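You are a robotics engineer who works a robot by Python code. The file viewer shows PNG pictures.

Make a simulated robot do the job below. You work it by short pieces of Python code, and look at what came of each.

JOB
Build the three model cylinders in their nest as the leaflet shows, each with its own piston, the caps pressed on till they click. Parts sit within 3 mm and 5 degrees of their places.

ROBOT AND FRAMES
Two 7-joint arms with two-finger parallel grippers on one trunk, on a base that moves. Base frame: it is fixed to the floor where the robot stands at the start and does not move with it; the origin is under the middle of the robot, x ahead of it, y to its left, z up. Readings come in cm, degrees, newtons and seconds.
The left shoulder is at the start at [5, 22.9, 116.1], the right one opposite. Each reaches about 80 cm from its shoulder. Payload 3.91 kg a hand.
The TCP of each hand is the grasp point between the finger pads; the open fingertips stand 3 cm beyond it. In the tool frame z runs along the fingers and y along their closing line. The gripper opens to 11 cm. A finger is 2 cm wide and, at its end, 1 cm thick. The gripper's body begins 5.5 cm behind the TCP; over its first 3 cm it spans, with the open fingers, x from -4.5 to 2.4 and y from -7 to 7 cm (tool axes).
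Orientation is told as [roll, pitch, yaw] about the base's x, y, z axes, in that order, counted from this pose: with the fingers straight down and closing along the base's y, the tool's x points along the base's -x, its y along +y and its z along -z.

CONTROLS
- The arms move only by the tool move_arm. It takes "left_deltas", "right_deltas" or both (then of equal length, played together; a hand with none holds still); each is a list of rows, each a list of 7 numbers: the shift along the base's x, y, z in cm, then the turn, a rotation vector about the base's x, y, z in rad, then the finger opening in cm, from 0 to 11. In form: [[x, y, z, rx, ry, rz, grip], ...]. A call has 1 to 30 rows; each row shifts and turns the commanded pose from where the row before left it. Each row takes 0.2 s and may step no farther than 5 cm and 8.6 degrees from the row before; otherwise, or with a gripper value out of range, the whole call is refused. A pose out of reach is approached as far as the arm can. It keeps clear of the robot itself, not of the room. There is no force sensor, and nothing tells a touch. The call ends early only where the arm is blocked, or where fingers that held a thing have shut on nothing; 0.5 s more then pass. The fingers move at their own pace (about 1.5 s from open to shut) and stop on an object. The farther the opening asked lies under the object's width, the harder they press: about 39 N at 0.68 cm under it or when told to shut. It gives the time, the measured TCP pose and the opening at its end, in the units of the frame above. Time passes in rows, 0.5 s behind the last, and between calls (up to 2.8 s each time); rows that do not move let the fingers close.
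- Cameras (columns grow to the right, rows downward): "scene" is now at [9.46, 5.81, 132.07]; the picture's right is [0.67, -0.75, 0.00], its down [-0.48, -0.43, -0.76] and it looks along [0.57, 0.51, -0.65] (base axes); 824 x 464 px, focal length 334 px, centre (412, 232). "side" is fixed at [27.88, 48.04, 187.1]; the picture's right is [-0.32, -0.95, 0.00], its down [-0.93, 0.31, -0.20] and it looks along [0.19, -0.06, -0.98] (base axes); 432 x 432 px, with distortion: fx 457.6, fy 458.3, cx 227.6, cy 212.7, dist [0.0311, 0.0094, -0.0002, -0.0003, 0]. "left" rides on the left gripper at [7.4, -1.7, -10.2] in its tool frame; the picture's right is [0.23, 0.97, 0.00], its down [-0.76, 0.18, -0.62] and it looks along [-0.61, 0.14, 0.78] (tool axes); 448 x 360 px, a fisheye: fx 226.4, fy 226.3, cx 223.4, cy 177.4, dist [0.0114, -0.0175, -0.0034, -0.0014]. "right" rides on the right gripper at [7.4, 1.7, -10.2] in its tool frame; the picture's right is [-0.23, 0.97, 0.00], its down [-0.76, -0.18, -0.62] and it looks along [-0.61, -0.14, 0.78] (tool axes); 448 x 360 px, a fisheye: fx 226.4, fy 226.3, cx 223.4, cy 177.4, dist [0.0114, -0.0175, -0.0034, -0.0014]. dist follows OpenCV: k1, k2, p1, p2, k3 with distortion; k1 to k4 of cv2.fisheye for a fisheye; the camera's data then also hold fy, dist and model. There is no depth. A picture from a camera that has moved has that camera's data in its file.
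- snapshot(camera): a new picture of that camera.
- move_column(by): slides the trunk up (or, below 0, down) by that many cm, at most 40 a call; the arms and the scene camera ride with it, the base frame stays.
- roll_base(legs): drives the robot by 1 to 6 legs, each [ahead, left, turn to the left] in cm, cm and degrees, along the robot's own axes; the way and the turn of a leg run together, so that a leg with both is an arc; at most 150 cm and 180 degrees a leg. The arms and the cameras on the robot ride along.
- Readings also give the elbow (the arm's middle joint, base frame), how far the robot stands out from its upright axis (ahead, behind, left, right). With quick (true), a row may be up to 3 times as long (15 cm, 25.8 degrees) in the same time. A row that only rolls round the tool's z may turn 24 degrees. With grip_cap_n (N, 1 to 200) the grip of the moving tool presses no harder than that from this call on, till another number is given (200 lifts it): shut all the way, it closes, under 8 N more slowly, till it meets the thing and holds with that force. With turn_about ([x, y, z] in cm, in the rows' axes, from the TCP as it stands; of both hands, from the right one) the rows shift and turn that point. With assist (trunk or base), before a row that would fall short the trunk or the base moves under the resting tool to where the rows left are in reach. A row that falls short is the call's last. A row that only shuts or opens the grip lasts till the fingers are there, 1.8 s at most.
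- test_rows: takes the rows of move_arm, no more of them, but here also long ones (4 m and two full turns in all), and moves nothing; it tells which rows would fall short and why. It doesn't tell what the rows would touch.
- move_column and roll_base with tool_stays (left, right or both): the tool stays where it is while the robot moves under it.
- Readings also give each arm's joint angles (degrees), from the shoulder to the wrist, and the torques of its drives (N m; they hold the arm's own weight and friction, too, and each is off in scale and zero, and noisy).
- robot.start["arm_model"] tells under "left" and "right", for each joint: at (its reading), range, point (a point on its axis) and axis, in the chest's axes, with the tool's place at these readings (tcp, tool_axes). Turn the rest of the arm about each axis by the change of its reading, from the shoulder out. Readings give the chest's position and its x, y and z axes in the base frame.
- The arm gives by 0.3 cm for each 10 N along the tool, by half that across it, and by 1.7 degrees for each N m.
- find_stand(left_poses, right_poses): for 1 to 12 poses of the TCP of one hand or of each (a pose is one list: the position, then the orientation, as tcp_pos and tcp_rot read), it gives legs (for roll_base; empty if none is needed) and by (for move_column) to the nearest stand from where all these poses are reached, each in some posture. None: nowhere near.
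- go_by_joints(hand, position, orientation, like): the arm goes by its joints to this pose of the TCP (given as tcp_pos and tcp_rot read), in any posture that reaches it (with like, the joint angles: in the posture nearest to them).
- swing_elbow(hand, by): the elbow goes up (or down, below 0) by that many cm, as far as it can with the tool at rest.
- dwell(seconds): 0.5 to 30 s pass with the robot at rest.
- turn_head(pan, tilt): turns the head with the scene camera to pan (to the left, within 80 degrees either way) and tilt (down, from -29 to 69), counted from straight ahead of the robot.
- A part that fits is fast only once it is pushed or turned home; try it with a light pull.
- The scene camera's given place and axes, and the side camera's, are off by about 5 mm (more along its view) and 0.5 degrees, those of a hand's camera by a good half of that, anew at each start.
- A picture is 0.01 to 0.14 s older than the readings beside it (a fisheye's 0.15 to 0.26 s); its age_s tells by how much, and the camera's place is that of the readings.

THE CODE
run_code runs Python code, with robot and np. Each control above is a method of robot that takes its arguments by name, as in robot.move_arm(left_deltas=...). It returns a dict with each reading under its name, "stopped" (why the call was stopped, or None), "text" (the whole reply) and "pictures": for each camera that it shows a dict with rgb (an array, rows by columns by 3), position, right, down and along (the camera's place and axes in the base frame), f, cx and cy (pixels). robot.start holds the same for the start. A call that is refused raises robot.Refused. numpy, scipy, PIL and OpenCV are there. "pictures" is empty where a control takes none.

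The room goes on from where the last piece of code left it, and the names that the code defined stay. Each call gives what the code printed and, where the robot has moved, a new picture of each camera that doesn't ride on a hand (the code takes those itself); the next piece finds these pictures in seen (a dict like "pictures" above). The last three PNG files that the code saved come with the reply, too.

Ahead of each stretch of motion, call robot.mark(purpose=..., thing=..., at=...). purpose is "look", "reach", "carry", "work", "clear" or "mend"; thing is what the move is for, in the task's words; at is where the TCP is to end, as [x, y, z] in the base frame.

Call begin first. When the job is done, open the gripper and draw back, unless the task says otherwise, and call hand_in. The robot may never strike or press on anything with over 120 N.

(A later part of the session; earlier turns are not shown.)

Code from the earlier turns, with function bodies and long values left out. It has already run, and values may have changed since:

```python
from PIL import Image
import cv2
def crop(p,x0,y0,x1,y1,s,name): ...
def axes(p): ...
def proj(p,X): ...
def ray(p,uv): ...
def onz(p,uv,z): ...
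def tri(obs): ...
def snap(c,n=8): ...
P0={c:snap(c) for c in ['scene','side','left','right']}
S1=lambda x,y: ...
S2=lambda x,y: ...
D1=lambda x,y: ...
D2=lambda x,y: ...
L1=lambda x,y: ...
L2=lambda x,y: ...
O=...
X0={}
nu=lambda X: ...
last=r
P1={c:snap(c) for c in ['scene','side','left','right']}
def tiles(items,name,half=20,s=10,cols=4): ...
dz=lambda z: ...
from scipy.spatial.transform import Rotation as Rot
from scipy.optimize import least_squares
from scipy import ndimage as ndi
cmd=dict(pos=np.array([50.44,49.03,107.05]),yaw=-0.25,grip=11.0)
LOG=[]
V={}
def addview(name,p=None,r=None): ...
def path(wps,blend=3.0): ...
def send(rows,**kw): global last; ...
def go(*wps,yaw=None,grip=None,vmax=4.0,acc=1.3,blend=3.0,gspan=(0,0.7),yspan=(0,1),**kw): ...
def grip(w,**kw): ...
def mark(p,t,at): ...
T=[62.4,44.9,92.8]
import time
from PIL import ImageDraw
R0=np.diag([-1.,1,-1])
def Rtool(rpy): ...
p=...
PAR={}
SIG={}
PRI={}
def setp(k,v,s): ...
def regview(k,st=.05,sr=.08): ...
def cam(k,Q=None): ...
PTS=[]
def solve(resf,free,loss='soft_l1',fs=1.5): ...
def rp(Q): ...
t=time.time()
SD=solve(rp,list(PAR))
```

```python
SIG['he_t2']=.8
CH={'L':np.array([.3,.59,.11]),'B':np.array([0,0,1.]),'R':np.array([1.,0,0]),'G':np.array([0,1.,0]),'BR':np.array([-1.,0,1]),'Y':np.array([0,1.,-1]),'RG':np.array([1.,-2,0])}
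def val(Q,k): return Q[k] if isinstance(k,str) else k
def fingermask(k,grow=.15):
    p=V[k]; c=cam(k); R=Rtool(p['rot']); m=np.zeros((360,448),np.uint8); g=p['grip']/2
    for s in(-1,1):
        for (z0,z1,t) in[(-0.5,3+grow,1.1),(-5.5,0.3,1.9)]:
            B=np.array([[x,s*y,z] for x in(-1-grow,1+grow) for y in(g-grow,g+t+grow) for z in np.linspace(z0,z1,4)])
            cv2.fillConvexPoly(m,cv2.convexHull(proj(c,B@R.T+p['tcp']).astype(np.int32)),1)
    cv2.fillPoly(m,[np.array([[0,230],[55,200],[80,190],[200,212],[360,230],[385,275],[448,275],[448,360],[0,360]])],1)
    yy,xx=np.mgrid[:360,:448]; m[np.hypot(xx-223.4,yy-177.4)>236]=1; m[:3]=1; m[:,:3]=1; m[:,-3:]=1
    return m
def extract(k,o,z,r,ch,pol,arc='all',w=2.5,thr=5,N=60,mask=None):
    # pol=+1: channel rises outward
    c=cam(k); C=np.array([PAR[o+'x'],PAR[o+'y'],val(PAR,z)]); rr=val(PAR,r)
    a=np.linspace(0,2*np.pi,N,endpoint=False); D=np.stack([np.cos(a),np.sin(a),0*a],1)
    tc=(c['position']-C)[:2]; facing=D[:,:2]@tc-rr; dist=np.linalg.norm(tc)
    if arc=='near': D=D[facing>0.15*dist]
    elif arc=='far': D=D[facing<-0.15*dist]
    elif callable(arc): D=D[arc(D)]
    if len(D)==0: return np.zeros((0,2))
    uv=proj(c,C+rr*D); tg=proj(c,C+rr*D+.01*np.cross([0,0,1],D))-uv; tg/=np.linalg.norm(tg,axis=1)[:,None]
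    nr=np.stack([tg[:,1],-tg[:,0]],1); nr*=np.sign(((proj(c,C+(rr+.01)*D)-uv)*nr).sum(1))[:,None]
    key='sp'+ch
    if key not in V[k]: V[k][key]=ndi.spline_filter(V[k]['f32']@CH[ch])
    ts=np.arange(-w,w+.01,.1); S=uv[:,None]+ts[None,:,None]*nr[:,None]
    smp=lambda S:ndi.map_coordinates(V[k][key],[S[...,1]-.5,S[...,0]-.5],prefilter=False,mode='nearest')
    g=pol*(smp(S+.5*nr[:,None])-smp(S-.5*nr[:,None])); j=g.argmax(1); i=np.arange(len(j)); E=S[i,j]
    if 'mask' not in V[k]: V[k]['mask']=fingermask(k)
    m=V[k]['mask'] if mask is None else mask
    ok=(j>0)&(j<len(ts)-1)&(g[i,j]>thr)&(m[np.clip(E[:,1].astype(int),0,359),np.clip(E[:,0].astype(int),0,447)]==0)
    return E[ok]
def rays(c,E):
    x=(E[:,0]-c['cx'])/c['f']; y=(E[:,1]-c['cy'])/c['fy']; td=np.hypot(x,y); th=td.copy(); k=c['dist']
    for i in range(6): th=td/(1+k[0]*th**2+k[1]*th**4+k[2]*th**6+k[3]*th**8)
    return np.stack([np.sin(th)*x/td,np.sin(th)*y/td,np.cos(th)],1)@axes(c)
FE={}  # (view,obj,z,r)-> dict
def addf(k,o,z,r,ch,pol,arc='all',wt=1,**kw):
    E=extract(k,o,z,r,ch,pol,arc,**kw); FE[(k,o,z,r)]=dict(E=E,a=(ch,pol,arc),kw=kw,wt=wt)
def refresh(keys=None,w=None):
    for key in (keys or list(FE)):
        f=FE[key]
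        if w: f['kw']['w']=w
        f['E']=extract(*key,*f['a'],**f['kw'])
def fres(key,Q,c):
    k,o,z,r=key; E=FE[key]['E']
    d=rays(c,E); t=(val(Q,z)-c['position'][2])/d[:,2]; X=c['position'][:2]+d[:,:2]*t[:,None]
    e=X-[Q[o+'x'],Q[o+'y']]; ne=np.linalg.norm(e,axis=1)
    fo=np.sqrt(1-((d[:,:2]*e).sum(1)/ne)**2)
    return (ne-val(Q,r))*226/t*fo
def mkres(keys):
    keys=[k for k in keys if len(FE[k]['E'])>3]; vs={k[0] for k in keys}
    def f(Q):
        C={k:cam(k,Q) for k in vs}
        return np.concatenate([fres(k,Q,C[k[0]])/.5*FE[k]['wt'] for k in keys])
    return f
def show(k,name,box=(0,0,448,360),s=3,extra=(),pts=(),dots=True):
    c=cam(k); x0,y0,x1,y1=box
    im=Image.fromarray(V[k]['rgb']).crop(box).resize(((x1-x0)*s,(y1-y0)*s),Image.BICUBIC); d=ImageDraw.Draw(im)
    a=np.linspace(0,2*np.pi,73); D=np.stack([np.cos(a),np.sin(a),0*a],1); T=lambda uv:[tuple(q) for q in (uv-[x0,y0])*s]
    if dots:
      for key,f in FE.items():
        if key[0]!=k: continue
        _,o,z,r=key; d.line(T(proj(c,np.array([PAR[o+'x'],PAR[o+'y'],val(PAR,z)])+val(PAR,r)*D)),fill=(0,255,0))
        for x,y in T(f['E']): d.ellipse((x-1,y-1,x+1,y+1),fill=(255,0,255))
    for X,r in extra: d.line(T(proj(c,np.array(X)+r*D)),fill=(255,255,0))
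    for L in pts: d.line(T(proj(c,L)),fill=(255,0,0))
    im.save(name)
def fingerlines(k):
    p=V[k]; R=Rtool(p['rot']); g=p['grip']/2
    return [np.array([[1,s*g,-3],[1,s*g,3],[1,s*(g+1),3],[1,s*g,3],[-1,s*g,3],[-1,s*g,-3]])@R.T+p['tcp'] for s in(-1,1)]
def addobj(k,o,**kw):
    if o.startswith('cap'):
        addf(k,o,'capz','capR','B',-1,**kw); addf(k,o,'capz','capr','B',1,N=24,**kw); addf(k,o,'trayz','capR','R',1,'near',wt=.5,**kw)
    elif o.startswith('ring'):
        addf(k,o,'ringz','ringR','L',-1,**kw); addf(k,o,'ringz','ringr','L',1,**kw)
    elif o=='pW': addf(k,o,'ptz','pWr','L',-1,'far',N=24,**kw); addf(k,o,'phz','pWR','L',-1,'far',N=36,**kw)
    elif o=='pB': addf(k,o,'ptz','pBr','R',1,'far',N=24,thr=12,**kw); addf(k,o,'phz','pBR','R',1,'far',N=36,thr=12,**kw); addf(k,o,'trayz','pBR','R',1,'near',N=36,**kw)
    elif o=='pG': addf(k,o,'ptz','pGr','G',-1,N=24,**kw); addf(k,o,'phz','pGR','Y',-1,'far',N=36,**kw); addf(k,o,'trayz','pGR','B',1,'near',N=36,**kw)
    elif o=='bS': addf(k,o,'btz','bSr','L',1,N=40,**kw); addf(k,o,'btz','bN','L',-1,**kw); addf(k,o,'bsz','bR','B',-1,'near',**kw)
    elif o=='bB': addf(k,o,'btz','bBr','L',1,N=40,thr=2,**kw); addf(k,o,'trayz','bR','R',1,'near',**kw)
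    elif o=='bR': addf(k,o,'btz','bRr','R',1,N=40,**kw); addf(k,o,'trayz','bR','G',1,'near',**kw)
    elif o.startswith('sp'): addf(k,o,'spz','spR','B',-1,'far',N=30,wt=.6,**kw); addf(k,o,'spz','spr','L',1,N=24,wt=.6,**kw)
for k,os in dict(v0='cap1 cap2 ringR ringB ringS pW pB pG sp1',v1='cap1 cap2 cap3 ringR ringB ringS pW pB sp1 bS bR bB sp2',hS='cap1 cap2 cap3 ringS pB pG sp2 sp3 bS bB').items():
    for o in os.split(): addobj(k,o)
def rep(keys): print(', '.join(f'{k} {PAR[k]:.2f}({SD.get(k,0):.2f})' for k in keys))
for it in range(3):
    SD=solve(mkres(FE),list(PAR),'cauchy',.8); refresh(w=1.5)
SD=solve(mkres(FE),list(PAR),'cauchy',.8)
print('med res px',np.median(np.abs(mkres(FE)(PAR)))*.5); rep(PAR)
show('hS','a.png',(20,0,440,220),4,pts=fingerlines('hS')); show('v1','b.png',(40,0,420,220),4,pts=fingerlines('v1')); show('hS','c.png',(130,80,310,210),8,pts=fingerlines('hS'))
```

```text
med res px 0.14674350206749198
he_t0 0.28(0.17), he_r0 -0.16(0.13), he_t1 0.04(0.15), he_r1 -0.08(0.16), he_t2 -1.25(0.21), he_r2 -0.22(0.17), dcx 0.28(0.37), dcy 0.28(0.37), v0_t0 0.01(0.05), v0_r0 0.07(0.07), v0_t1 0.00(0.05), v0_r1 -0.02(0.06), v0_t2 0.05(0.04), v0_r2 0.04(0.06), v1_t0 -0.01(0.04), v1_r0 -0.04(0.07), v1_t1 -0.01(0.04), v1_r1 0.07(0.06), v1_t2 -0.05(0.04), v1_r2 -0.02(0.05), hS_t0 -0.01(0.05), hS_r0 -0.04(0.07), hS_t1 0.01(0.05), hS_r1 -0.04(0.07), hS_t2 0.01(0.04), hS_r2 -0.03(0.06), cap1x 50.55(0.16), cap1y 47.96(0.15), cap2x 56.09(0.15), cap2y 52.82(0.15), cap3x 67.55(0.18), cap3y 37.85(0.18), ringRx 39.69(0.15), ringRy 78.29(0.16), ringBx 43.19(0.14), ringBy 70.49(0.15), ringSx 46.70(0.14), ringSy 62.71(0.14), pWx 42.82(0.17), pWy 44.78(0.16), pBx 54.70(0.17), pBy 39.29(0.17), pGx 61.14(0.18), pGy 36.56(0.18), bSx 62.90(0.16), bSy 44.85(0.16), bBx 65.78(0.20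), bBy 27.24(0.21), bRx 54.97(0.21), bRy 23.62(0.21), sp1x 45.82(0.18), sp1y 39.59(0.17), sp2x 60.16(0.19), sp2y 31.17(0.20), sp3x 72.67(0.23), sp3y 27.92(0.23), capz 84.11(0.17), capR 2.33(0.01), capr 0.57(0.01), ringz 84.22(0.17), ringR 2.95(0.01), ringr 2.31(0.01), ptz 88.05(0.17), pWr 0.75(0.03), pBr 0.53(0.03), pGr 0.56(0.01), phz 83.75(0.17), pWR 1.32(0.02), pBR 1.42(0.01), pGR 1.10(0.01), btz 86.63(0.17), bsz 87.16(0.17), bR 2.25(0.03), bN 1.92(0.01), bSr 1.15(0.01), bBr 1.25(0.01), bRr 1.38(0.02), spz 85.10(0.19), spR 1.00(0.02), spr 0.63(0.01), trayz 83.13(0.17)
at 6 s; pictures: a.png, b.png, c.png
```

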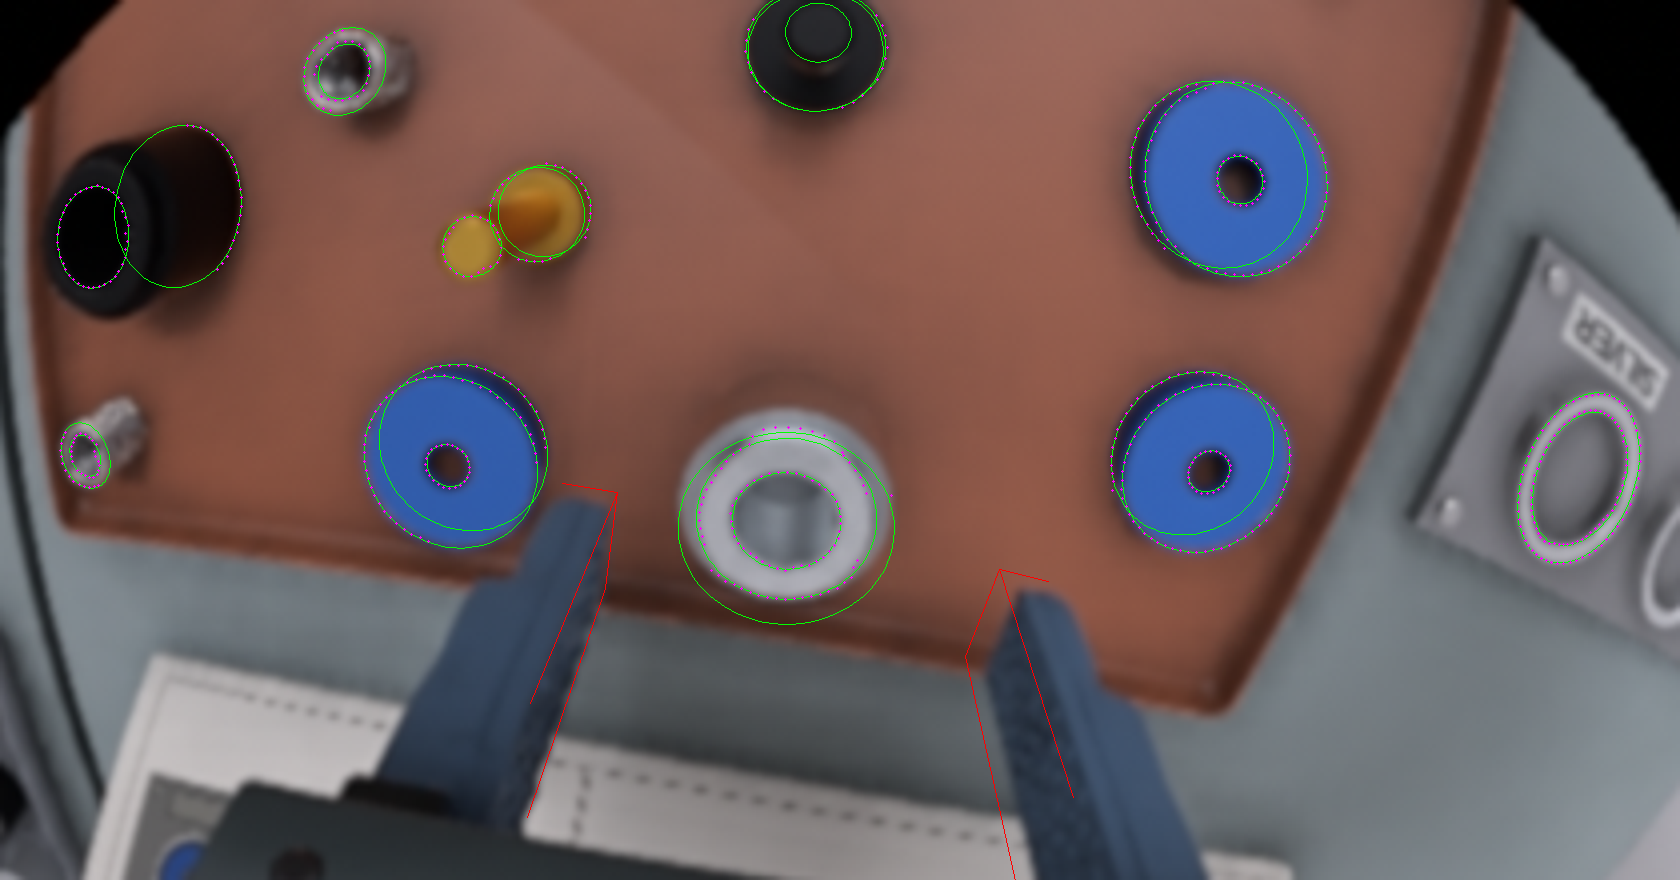

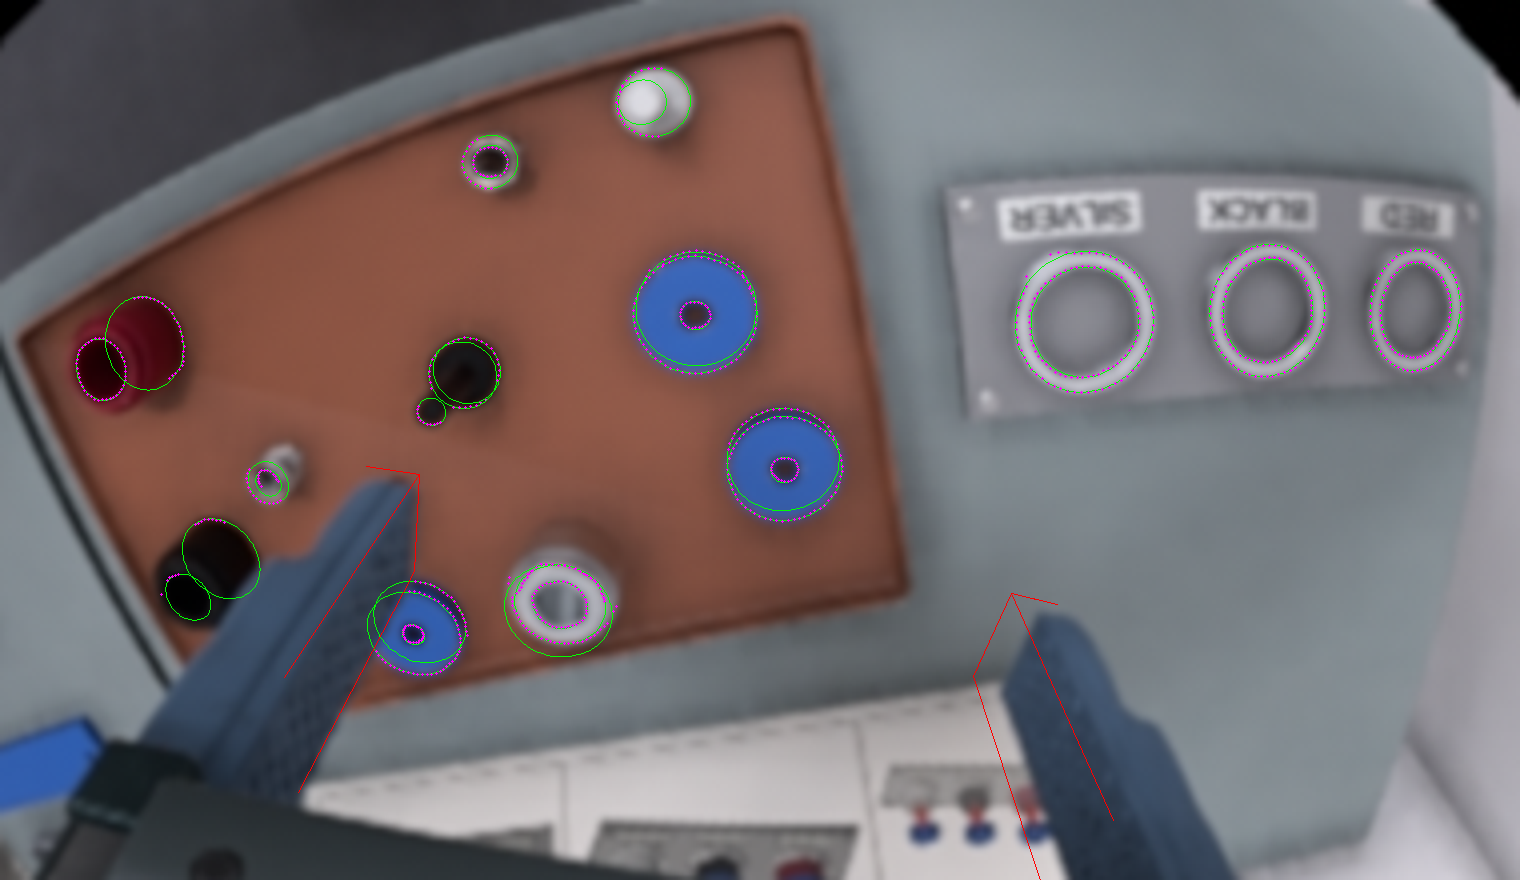

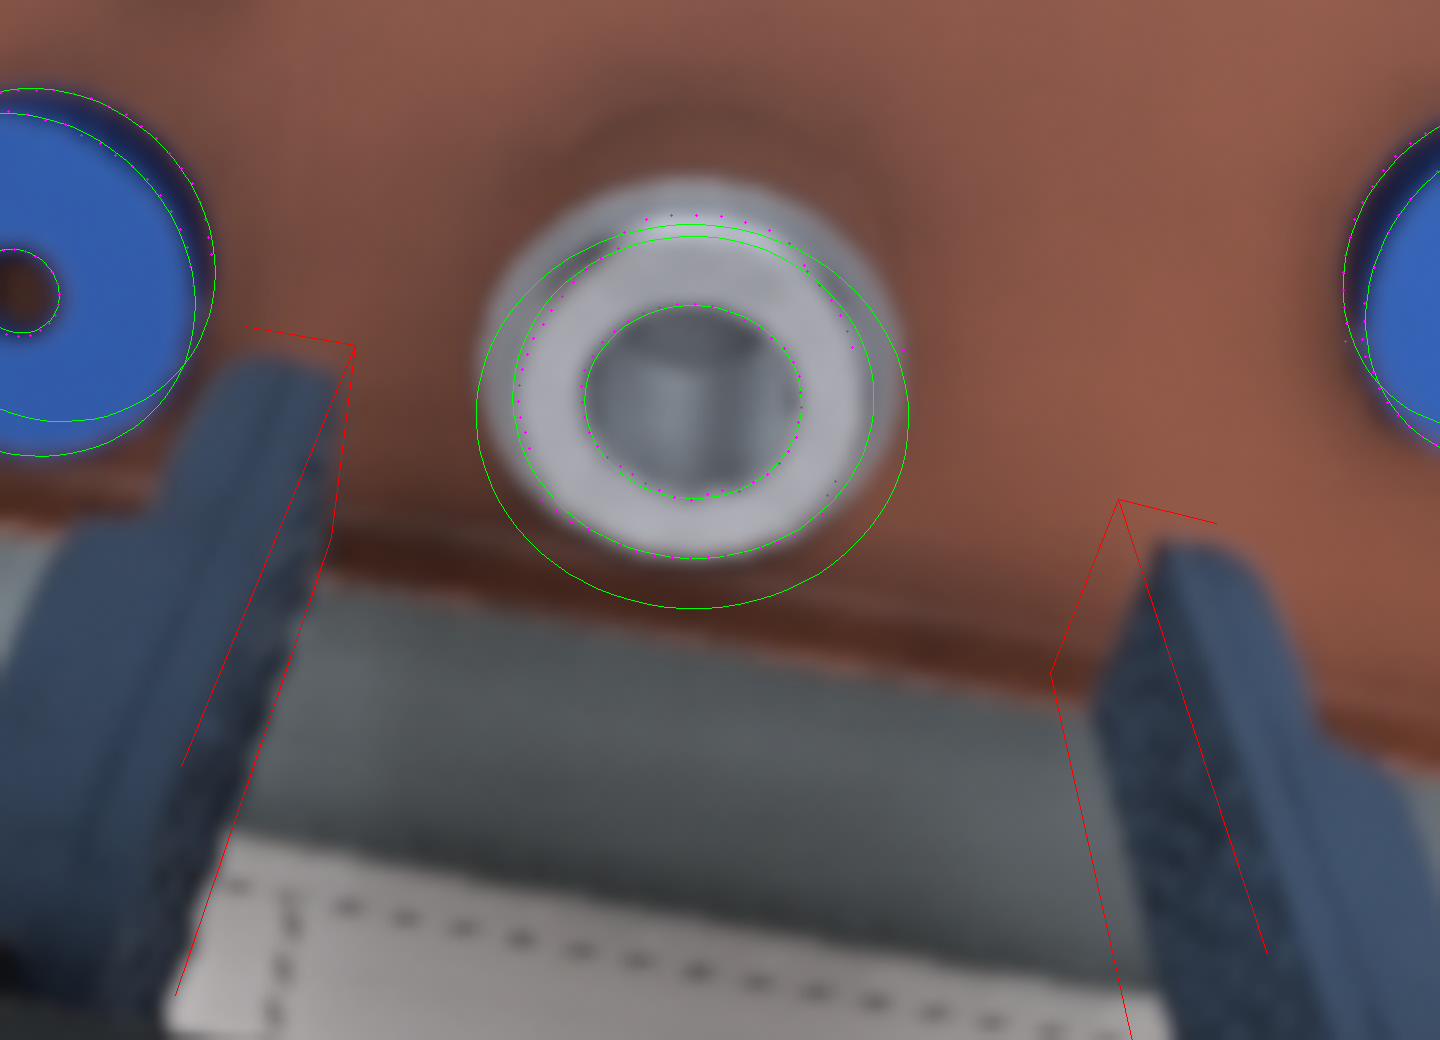

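```python
q=snap('left'); print(q['position'],axes(q).round(4).tolist(),q['age_s'])
def shift(a,b,box):
    x0,y0,x1,y1=box; A=a['f32'][y0:y1,x0:x1].mean(2).astype(np.float32); B=b['f32'][y0:y1,x0:x1].mean(2).astype(np.float32)
    M=np.eye(2,3,dtype=np.float32); _,M=cv2.findTransformECC(A,B,M,cv2.MOTION_TRANSLATION); return M[:,2]
print(shift(V['hS'],q,(185,95,250,155)),shift(V['hS'],q,(295,10,360,75)))
crop(V['hS'],130,110,210,210,9,'a.png'); crop(V['hS'],250,135,330,235,9,'b.png')
im=Image.new('RGB',(1440,900)); im.paste(Image.open('a.png'),(0,0)); im.paste(Image.open('b.png'),(720,0)); im=im.point(lambda v:min(255,v*1.7)); im.save('a.png')
crop(V['v1'],80,110,160,210,9,'c.png'); crop(V['v1'],280,135,360,235,9,'b.png')
im=Image.new('RGB',(1440,900)); im.paste(Image.open('c.png'),(0,0)); im.paste(Image.open('b.png'),(720,0)); im=im.point(lambda v:min(255,v*1.7)); im.save('b.png')
import os; os.remove('c.png')
```

```text
[ 56.62  40.18 102.97] [[-0.6163, 0.7875, 0.0031], [0.6183, 0.4815, 0.6212], [0.4877, 0.3847, -0.7837]] 0.184
[-0.  0.] [-0.  0.]
at 6 s; pictures: a.png, b.png
```

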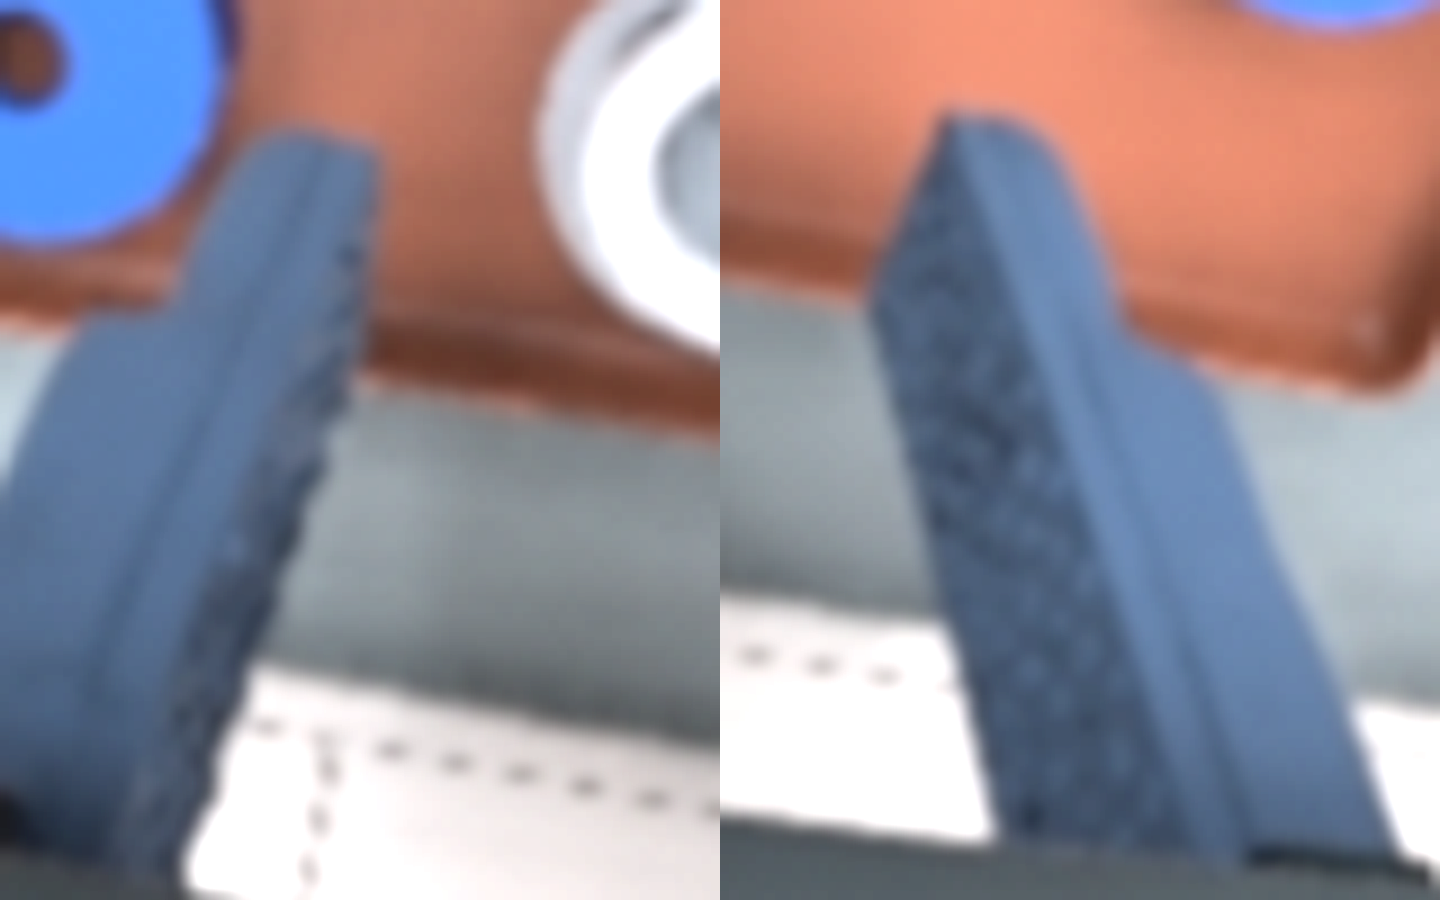

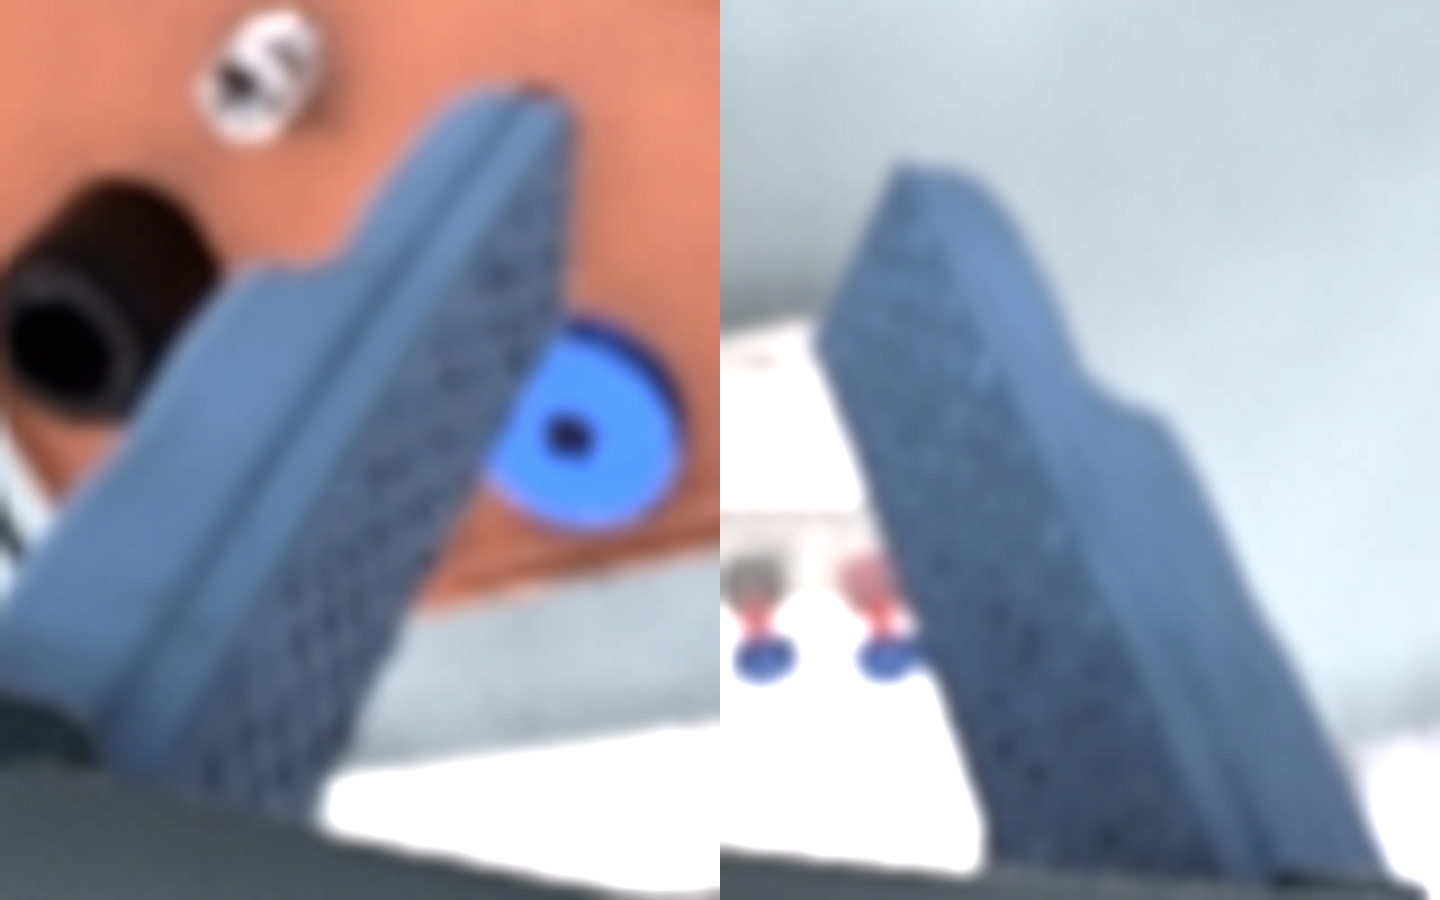

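```python
CT=np.array([7.28,-1.72,-10.29]); AT=np.array([[0.2272,0.9738,0],[-0.7625,0.178,-0.622],[-0.6057,0.1413,0.783]]); U_,_,W_=np.linalg.svd(AT); AT=U_@W_
def prep(k,st=.04,sr=.07):
    p=V[k]; Ra=Rtool(p['rot']); Rb=axes(p).T@AT; U_,_,W_=np.linalg.svd(Ra+Rb); p['R']=U_@W_
    p['T']=(p['tcp']+p['position']-p['R']@CT)/2; regview(k,st,sr); p.pop('mask',None)
for k in V: prep(k)
prep('v0',.3,.2)
def tool(k,Q=None):
    Q=Q or PAR; p=V[k]
    return p['T']+[Q[f'{k}_t{i}'] for i in range(3)], Rot.from_rotvec(np.radians([Q[f'{k}_r{i}'] for i in range(3)])).as_matrix()@p['R']
def camtool(Q=None):
    Q=Q or PAR; p=V['v0']
    pos=CT+np.array([Q[f'he_t{i}'] for i in range(3)])@AT
    A=Rot.from_rotvec(np.radians([Q[f'he_r{i}'] for i in range(3)])).as_matrix()@AT
    return dict(position=pos,right=A[0],down=A[1],along=A[2],f=p['f'],fy=p['fy'],cx=p['cx']+Q['dcx'],cy=p['cy']+Q['dcy'],dist=p['dist'],model='fisheye')
def cam(k,Q=None):
    c=camtool(Q); T,R=tool(k,Q); A=axes(c)@R.T
    c.update(position=T+R@c['position'],right=A[0],down=A[1],along=A[2],rgb=V[k]['rgb']); return c
def fingerlines(k):
    T,R=tool(k); g=V[k]['grip']/2
    return [np.array([[1,s*g,-3],[1,s*g,3],[1,s*(g+1),3],[1,s*g,3],[-1,s*g,3],[-1,s*g,-3]])@R.T+T for s in(-1,1)]
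cv=lambda x,y,x0,y0:np.array([x0+(x%720)/9,y0+y/9])
FP=[(1,3.5,cv(945,110,250,135)),(-1,3.5,cv(865,300,250,135)),(1,-3.5,cv(383,152,130,110)),(-1,-3.5,cv(368,335,130,110)),
    (1,5.5,cv(897,160,280,135)),(-1,5.5,cv(812,345,280,135)),(1,-5.5,cv(578,105,80,110)),(-1,-5.5,cv(568,295,80,110))]
FL=[(3.5,cv(992,820,250,135)),(3.5,cv(935,590,250,135)),(-3.5,cv(193,840,130,110)),(-3.5,cv(275,630,130,110)),(5.5,cv(982,820,280,135)),(5.5,cv(895,580,280,135)),(-5.5,cv(325,790,80,110)),(-5.5,cv(408,625,80,110))]
setp('fw',1,.07); setp('fz',3,.07); setp('fg',0,.05)
def rfing(Q):
    c=camtool(Q); r=[]
    for sx,g,uv in FP: r+=list((proj(c,[sx*Q['fw'],g+np.sign(g)*Q['fg'],Q['fz']])[0]-uv)/[.4,.8])
    for g,uv in FL:
        d=ray(c,uv); y=g+np.sign(g)*Q['fg']; nn=np.cross(np.array([-Q['fw'],y,3])-c['position'],[0,0,1]); r.append(d@nn/np.linalg.norm(nn)*226/.5)
    return np.array(r)
for i in range(3): PAR[f'he_t{i}']=0; PAR[f'he_r{i}']=0
HE=[k for k in PAR if k.startswith('he_')]+['dcx','dcy','fw','fz','fg']
SD=solve(rfing,HE); rep(HE); print(rfing(PAR),camtool()['position'])
setp('bsz',86.0,.2)
for k in list(FE):
    if k[2]=='bsz': del FE[k]
def ba(free=None,keys=None):
    global SD
    f=mkres(keys or FE); SD=solve(lambda Q:np.r_[f(Q),rfing(Q)],free or list(PAR),'cauchy',.8); print('med res px %.3f'%(np.median(np.abs(f(PAR)))*.5))
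SD=solve(lambda Q:np.r_[mkres(FE)(Q),rfing(Q)],list(PAR))
for k in V: V[k].pop('mask',None)
refresh(); ba(); rep(PAR); print(rfing(PAR))
show('hS','c.png',(130,80,310,210),8,pts=fingerlines('hS'),extra=[([PAR['bSx'],PAR['bSy'],z],2.25) for z in (PAR['trayz'],PAR['btz']-.6)])
```

```text
he_t0 0.06(0.07), he_r0 0.21(0.29), he_t1 -0.40(0.09), he_r1 -0.15(0.25), he_t2 -0.45(0.11), he_r2 0.02(0.15), dcx 0.21(0.39), dcy 0.22(0.40), fw 0.91(0.02), fz 2.99(0.07), fg 0.04(0.03)
[-0.7  -0.03  0.18 -0.93  1.77 -0.72 -1.12  2.41  0.07  0.55 -0.1  -0.96  0.52 -0.31  0.53  1.95  0.34 -0.69 -1.25  1.64  0.53 -0.84  0.65  1.11] [  7.87  -1.79 -10.4 ]
med res px 0.153
he_t0 0.06(0.04), he_r0 -0.20(0.13), he_t1 -0.22(0.05), he_r1 -0.23(0.15), he_t2 -0.77(0.11), he_r2 -0.15(0.14), dcx 0.32(0.37), dcy 0.27(0.37), v0_t0 0.09(0.09), v0_r0 -0.04(0.11), v0_t1 -0.04(0.08), v0_r1 0.03(0.13), v0_t2 0.15(0.08), v0_r2 0.05(0.08), v1_t0 0.03(0.04), v1_r0 0.00(0.06), v1_t1 0.02(0.04), v1_r1 -0.03(0.06), v1_t2 -0.02(0.04), v1_r2 -0.01(0.05), hS_t0 -0.04(0.04), hS_r0 -0.01(0.06), hS_t1 -0.01(0.04), hS_r1 0.04(0.06), hS_t2 0.05(0.04), hS_r2 0.01(0.05), cap1x 50.68(0.06), cap1y 47.82(0.05), cap2x 56.19(0.06), cap2y 52.68(0.05), cap3x 67.65(0.08), cap3y 37.78(0.06), ringRx 39.73(0.11), ringRy 78.11(0.12), ringBx 43.26(0.09), ringBy 70.32(0.10), ringSx 46.79(0.08), ringSy 62.54(0.07), pWx 42.96(0.07), pWy 44.61(0.06), pBx 54.84(0.07), pBy 39.17(0.05), pGx 61.27(0.07), pGy 36.47(0.05), bSx 63.00(0.07), bSy 44.74(0.05), bBx 65.92(0.10), bBy 27.20(0.09), bRx 55.15(0.10), bRy 23.55(0.09), sp1x 45.98(0.08), sp1y 39.44(0.06), sp2x 60.30(0.09), sp2y 31.11(0.08), sp3x 72.74(0.14), sp3y 27.93(0.11), capz 83.65(0.11), capR 2.32(0.01), capr 0.57(0.01), ringz 83.75(0.12), ringR 2.95(0.01), ringr 2.31(0.01), ptz 87.60(0.12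), pWr 0.77(0.03), pBr 0.53(0.03), pGr 0.56(0.01), phz 83.33(0.12), pWR 1.31(0.02), pBR 1.42(0.01), pGR 1.09(0.01), btz 86.17(0.11), bsz 86.00(0.20), bR 2.23(0.03), bN 1.91(0.01), bSr 1.15(0.01), bBr 1.24(0.01), bRr 1.38(0.02), spz 84.68(0.15), spR 1.00(0.02), spr 0.63(0.01), trayz 82.67(0.11), fw 0.96(0.02), fz 2.91(0.07), fg 0.12(0.03)
[-0.31 -0.16  0.01 -0.05  0.45 -0.77 -2.56  3.46 -0.51  0.24 -1.27 -0.28  0.4  -0.18  0.32  3.16  0.04 -0.65 -0.42  2.34  1.15  0.11  0.05  0.44]
at 6 s; pictures: c.png
```

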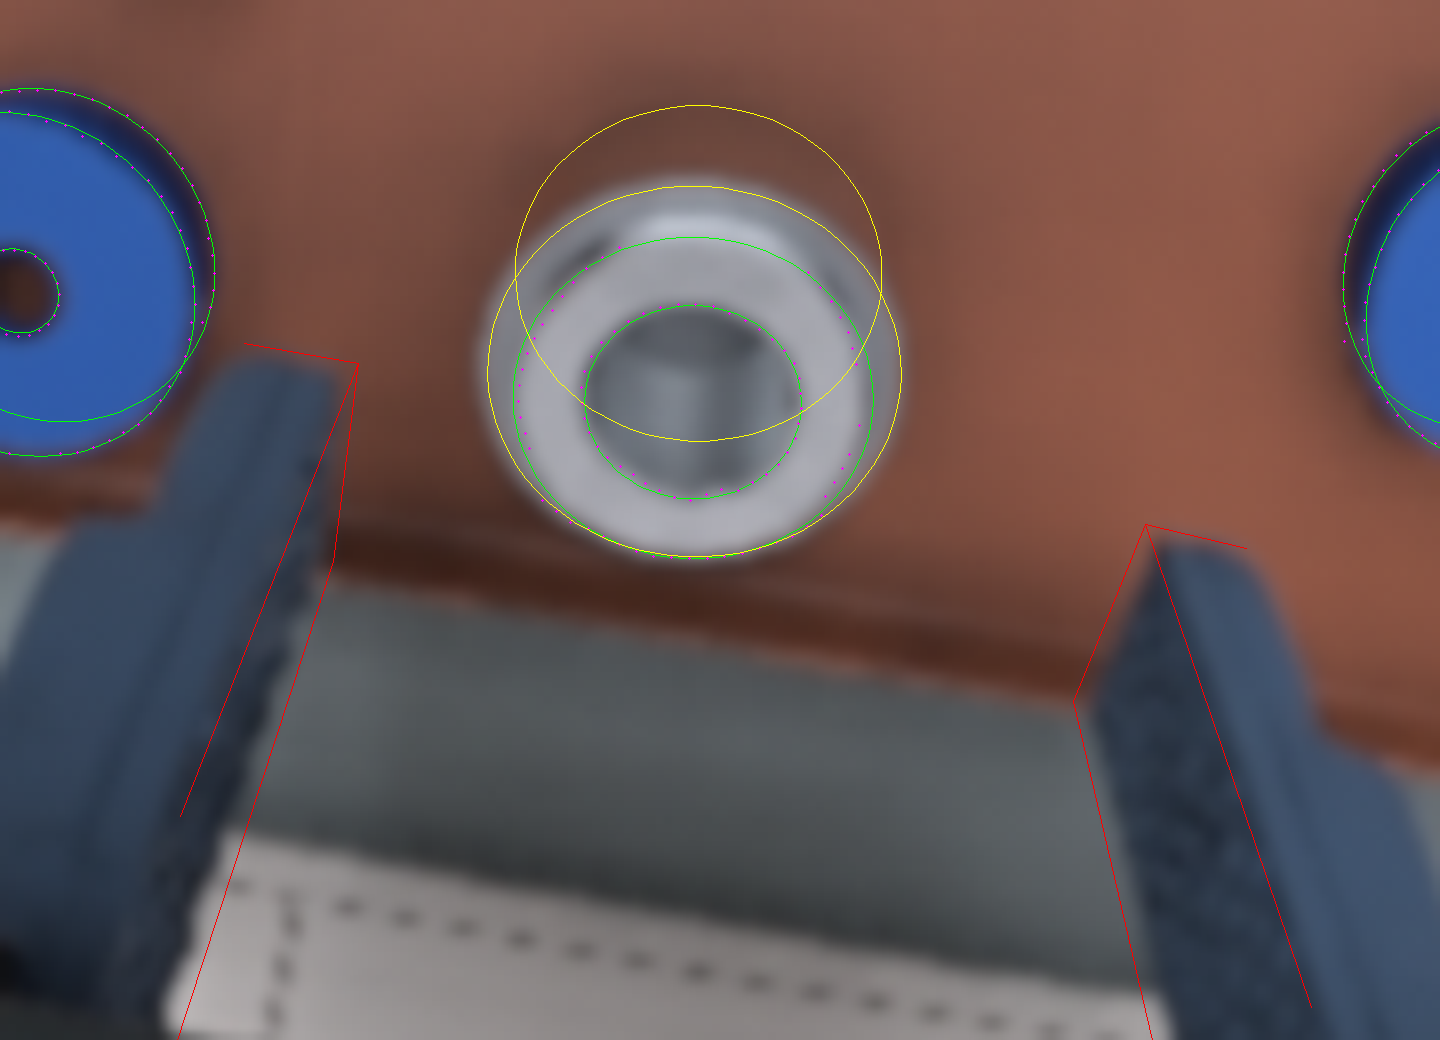

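```python
def rfing(Q):
    c=camtool(Q); r=[]
    for sx,g,uv in FP: r+=list((proj(c,[sx*Q['fw'],g+np.sign(g)*Q['fg'],Q['fz']])[0]-uv)/([.4,.8] if not(sx<0 and g<0) else [1.,4]))
    for g,uv in FL:
        d=ray(c,uv); y=g+np.sign(g)*Q['fg']; nn=np.cross(np.array([-Q['fw'],y,3])-c['position'],[0,0,1]); r.append(d@nn/np.linalg.norm(nn)*226/.5)
    return np.array(r)
def view(k):
    p=addview(k); prep(k); print(k,'T',p['T'],'T-cmd',p['T']-cmd['pos'],'rpy',Rot.from_matrix(p['R']@R0).as_euler('xyz',degrees=True)); return p
T=[62.98,44.76,87.25]
mark('reach','silver barrel',T)
go([62.95,44.77,90.5],T,vmax=2,acc=1.0,blend=2)
view('aS')
grip(0,grip_cap_n=25)
view('gS')
show('aS','a.png',(0,0,448,260),3,pts=fingerlines('aS'),extra=[([PAR['bSx'],PAR['bSy'],PAR['btz']],PAR['bSr'])])
show('gS','b.png',(0,0,448,260),3,pts=fingerlines('gS'),extra=[([PAR['bSx'],PAR['bSy'],PAR['btz']],PAR['bSr'])])
```

```text
t 7.5 cmd [62.98 44.76 87.25] tcp-cmd [ 0.07 -0.13  1.66] rot [2.2, -0.5, 24.9] grip 7.05 tq [-1.47, 2.14, -1.2, -0.04, 0.29, 2.39, -0.03] stopped None
aS T [63.04 44.63 88.92] T-cmd [ 0.06 -0.13  1.67] rpy [ 2.21 -0.56 24.89]
t 12.7 cmd [62.98 44.76 87.25] tcp-cmd [0.11 0.34 1.69] rot [1.4, -0.7, 25.1] grip 2.41 tq [-3.3, 4.82, 1.26, 4.14, 1.64, 2.68, 0.02] stopped None
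gS T [63.15 45.08 88.99] T-cmd [0.17 0.32 1.74] rpy [ 1.42 -0.71 25.07]
at 13 s; pictures: scene, side, a.png, b.png
```

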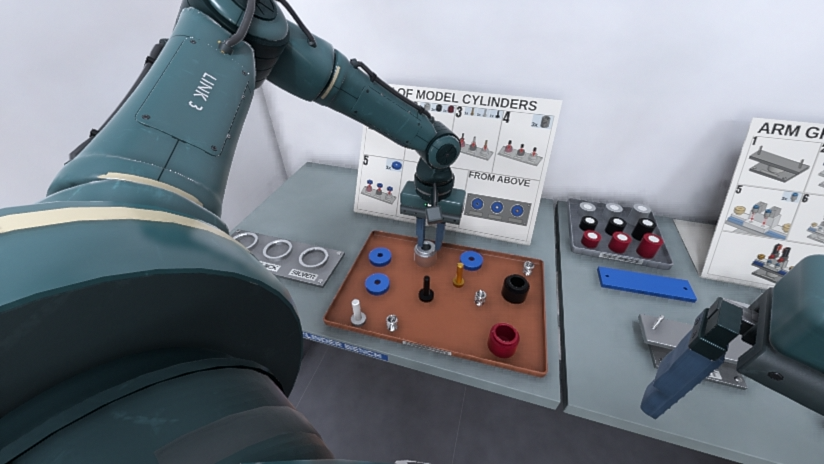

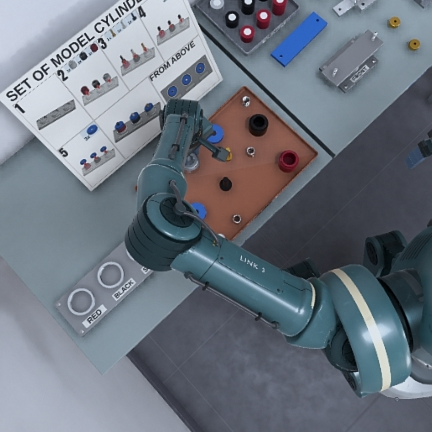

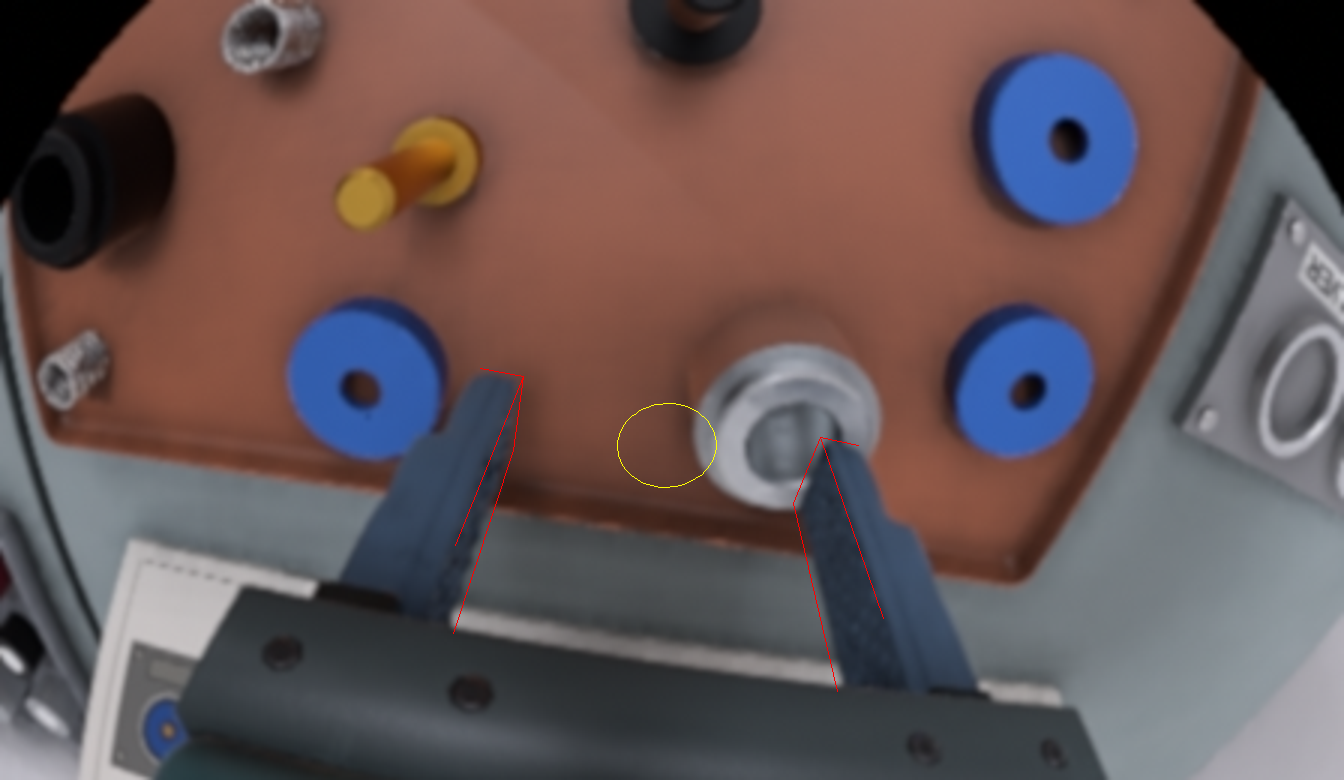

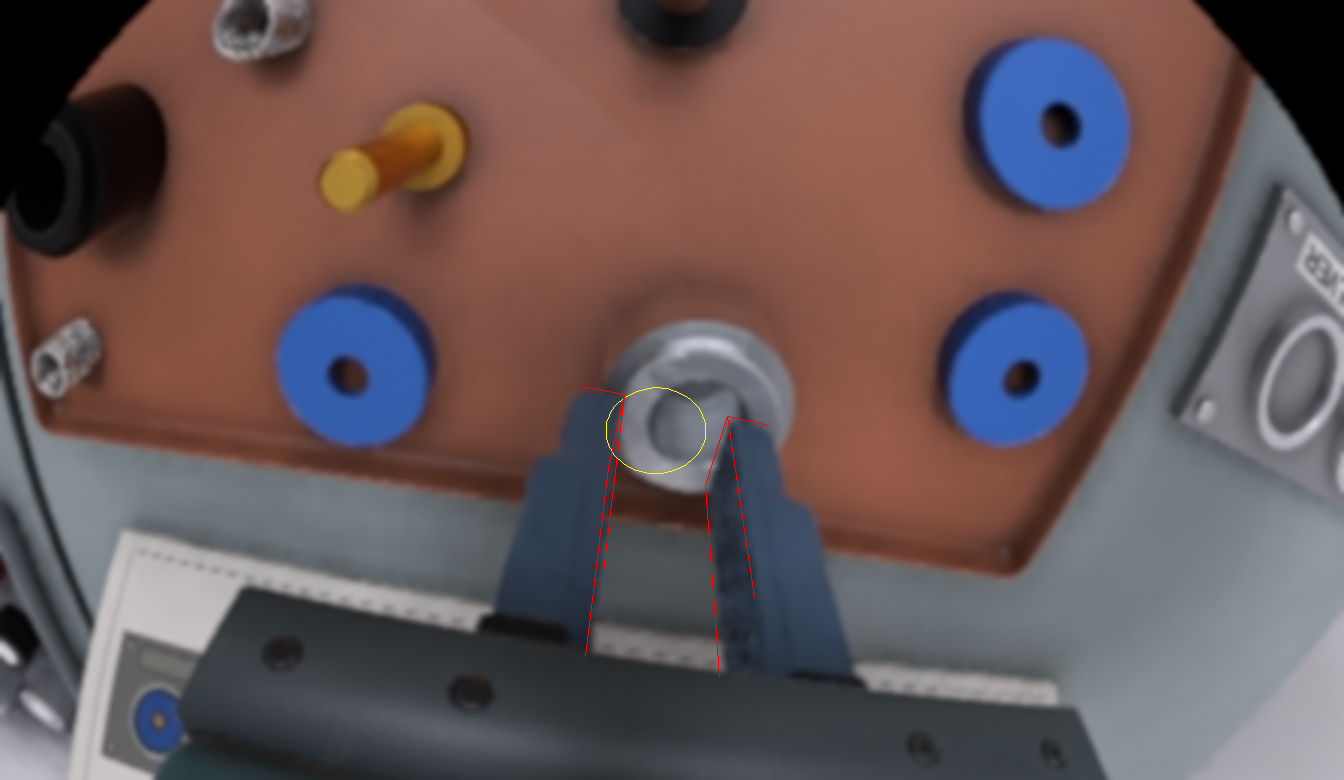

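```python
T=[62.6,45.7,90.6]
mark('mend','silver barrel',T)
send([[0,0,1.0,0,0,0,2.7],[0,0,1.2,0,0,0,2.7],[0,0,.7,0,0,0,2.7],[-.19,.47,.35,0,0,0,2.7],[-.19,.47,.1,0,0,0,7.5],[0,0,0,0,0,0,7.5]])
view('hS2')
show('hS2','a.png',(0,0,448,260),3,pts=fingerlines('hS2'),extra=[([PAR[o+'x'],PAR[o+'y'],PAR[z]],PAR[r]) for o,z,r in[('bS','btz','bSr'),('bB','btz','bBr'),('cap1','capz','capR'),('cap2','capz','capR'),('cap3','capz','capR'),('pG','ptz','pGr'),('ringS','ringz','ringR')]])
print(last['text'])
```

```text
t 14.9 cmd [62.6 45.7 90.6] tcp-cmd [ 0.01  0.   -0.01] rot [0.1, -0.1, 25.0] grip 7.47 tq [10.57, 5.14, 4.13, -2.39, 0.06, -0.06, -0.01] stopped None
hS2 T [62.59 45.7  90.68] T-cmd [-0.01  0.    0.08] rpy [ 0.11 -0.11 25.01]
clock: 14.9
left_tcp_pos: [62.61, 45.7, 90.59]
left_tcp_rot: [0.1, -0.1, 25.0]
left_grip_width: 7.47
left_joint angles: [-57.8, 133.4, 27.5, 91.1, 115.7, -54.7, 49.3]
left_joint torques: [10.57, 5.14, 4.13, -2.39, 0.06, -0.06, -0.01]
left_elbow: [38.85, 54.45, 126.42]
right_tcp_pos: [41.53, 3.33, 111.4]
right_tcp_rot: [0.0, 0.1, -0.3]
right_grip_width: 10.99
right_joint angles: [103.5, 26.3, -71.6, 126.0, -65.5, 101.8, -75.8]
right_joint torques: [11.08, 0.06, 5.04, -2.6, -0.14, -0.03, 0.02]
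right_elbow: [46.78, -25.78, 123.52]
left joints allow a turn about the tool's z of: [220.0, -130.0]
trunk travel left (down, up): [-38.1, 12.2]
robot x, y, heading: [14.08, 9.63, -0.4]
stands out: [52.9, 29.5, 52.0, 41.3]
chest position: [14.34, 9.64, 116.13]
chest axes: [[1.0, -0.0046, 0.0], [0.0046, 1.0, 0.0], [0.0, 0.0, 1.0]]
head pan, tilt: [41.7, 40.5]
at 15 s; pictures: scene, side, a.png
```

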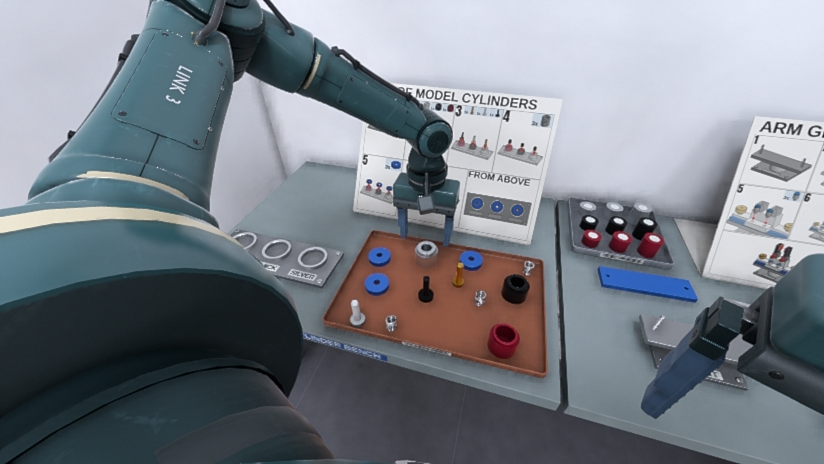

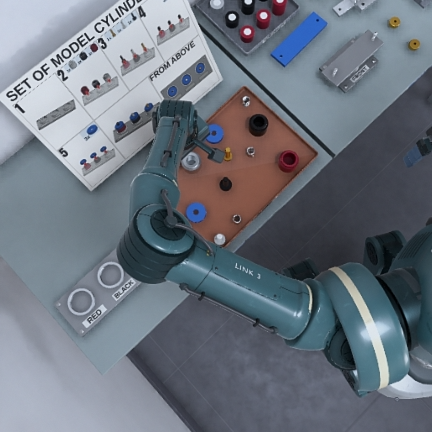

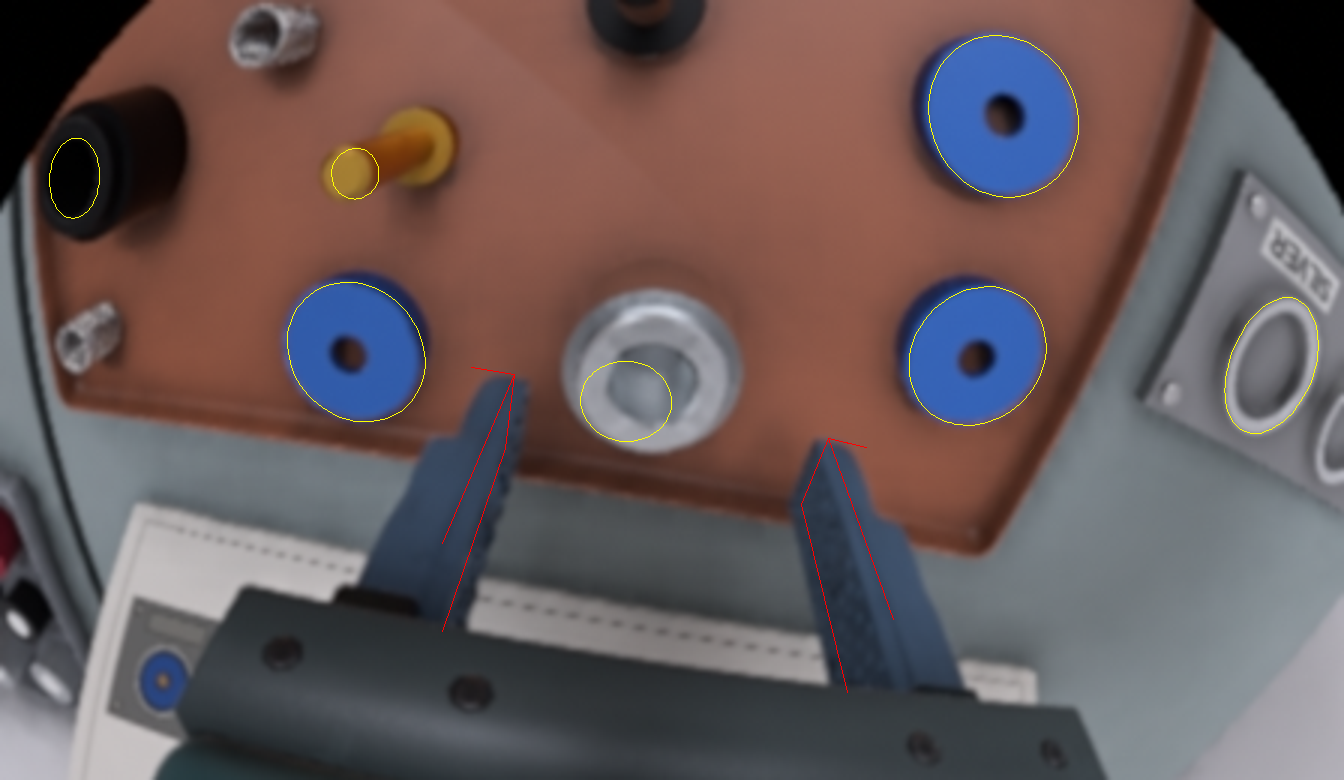

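```python
q=snap('left'); print(q['position'],V['hS2']['position'],q['age_s'])
print(shift(V['hS2'],q,(185,95,250,155)),shift(V['hS2'],q,(295,10,360,75)),shift(V['hS2'],q,(255,140,300,190)))
print(robot.snapshot(camera='left').keys())
ch=np.abs(q['f32']-V['hS2']['f32']).max(); print(ch)
Image.fromarray(q['rgb']).resize((1120,900),Image.BICUBIC).save('a.png')
```

```text
[ 56.69  41.04 101.04] [ 56.69  41.04 101.04] 0.17
[-0.  0.] [-0.   -0.01] [ 0.   -0.01]
dict_keys(['stopped', 'text', 'taken', 'pictures'])
7.125
at 15 s; pictures: a.png
```

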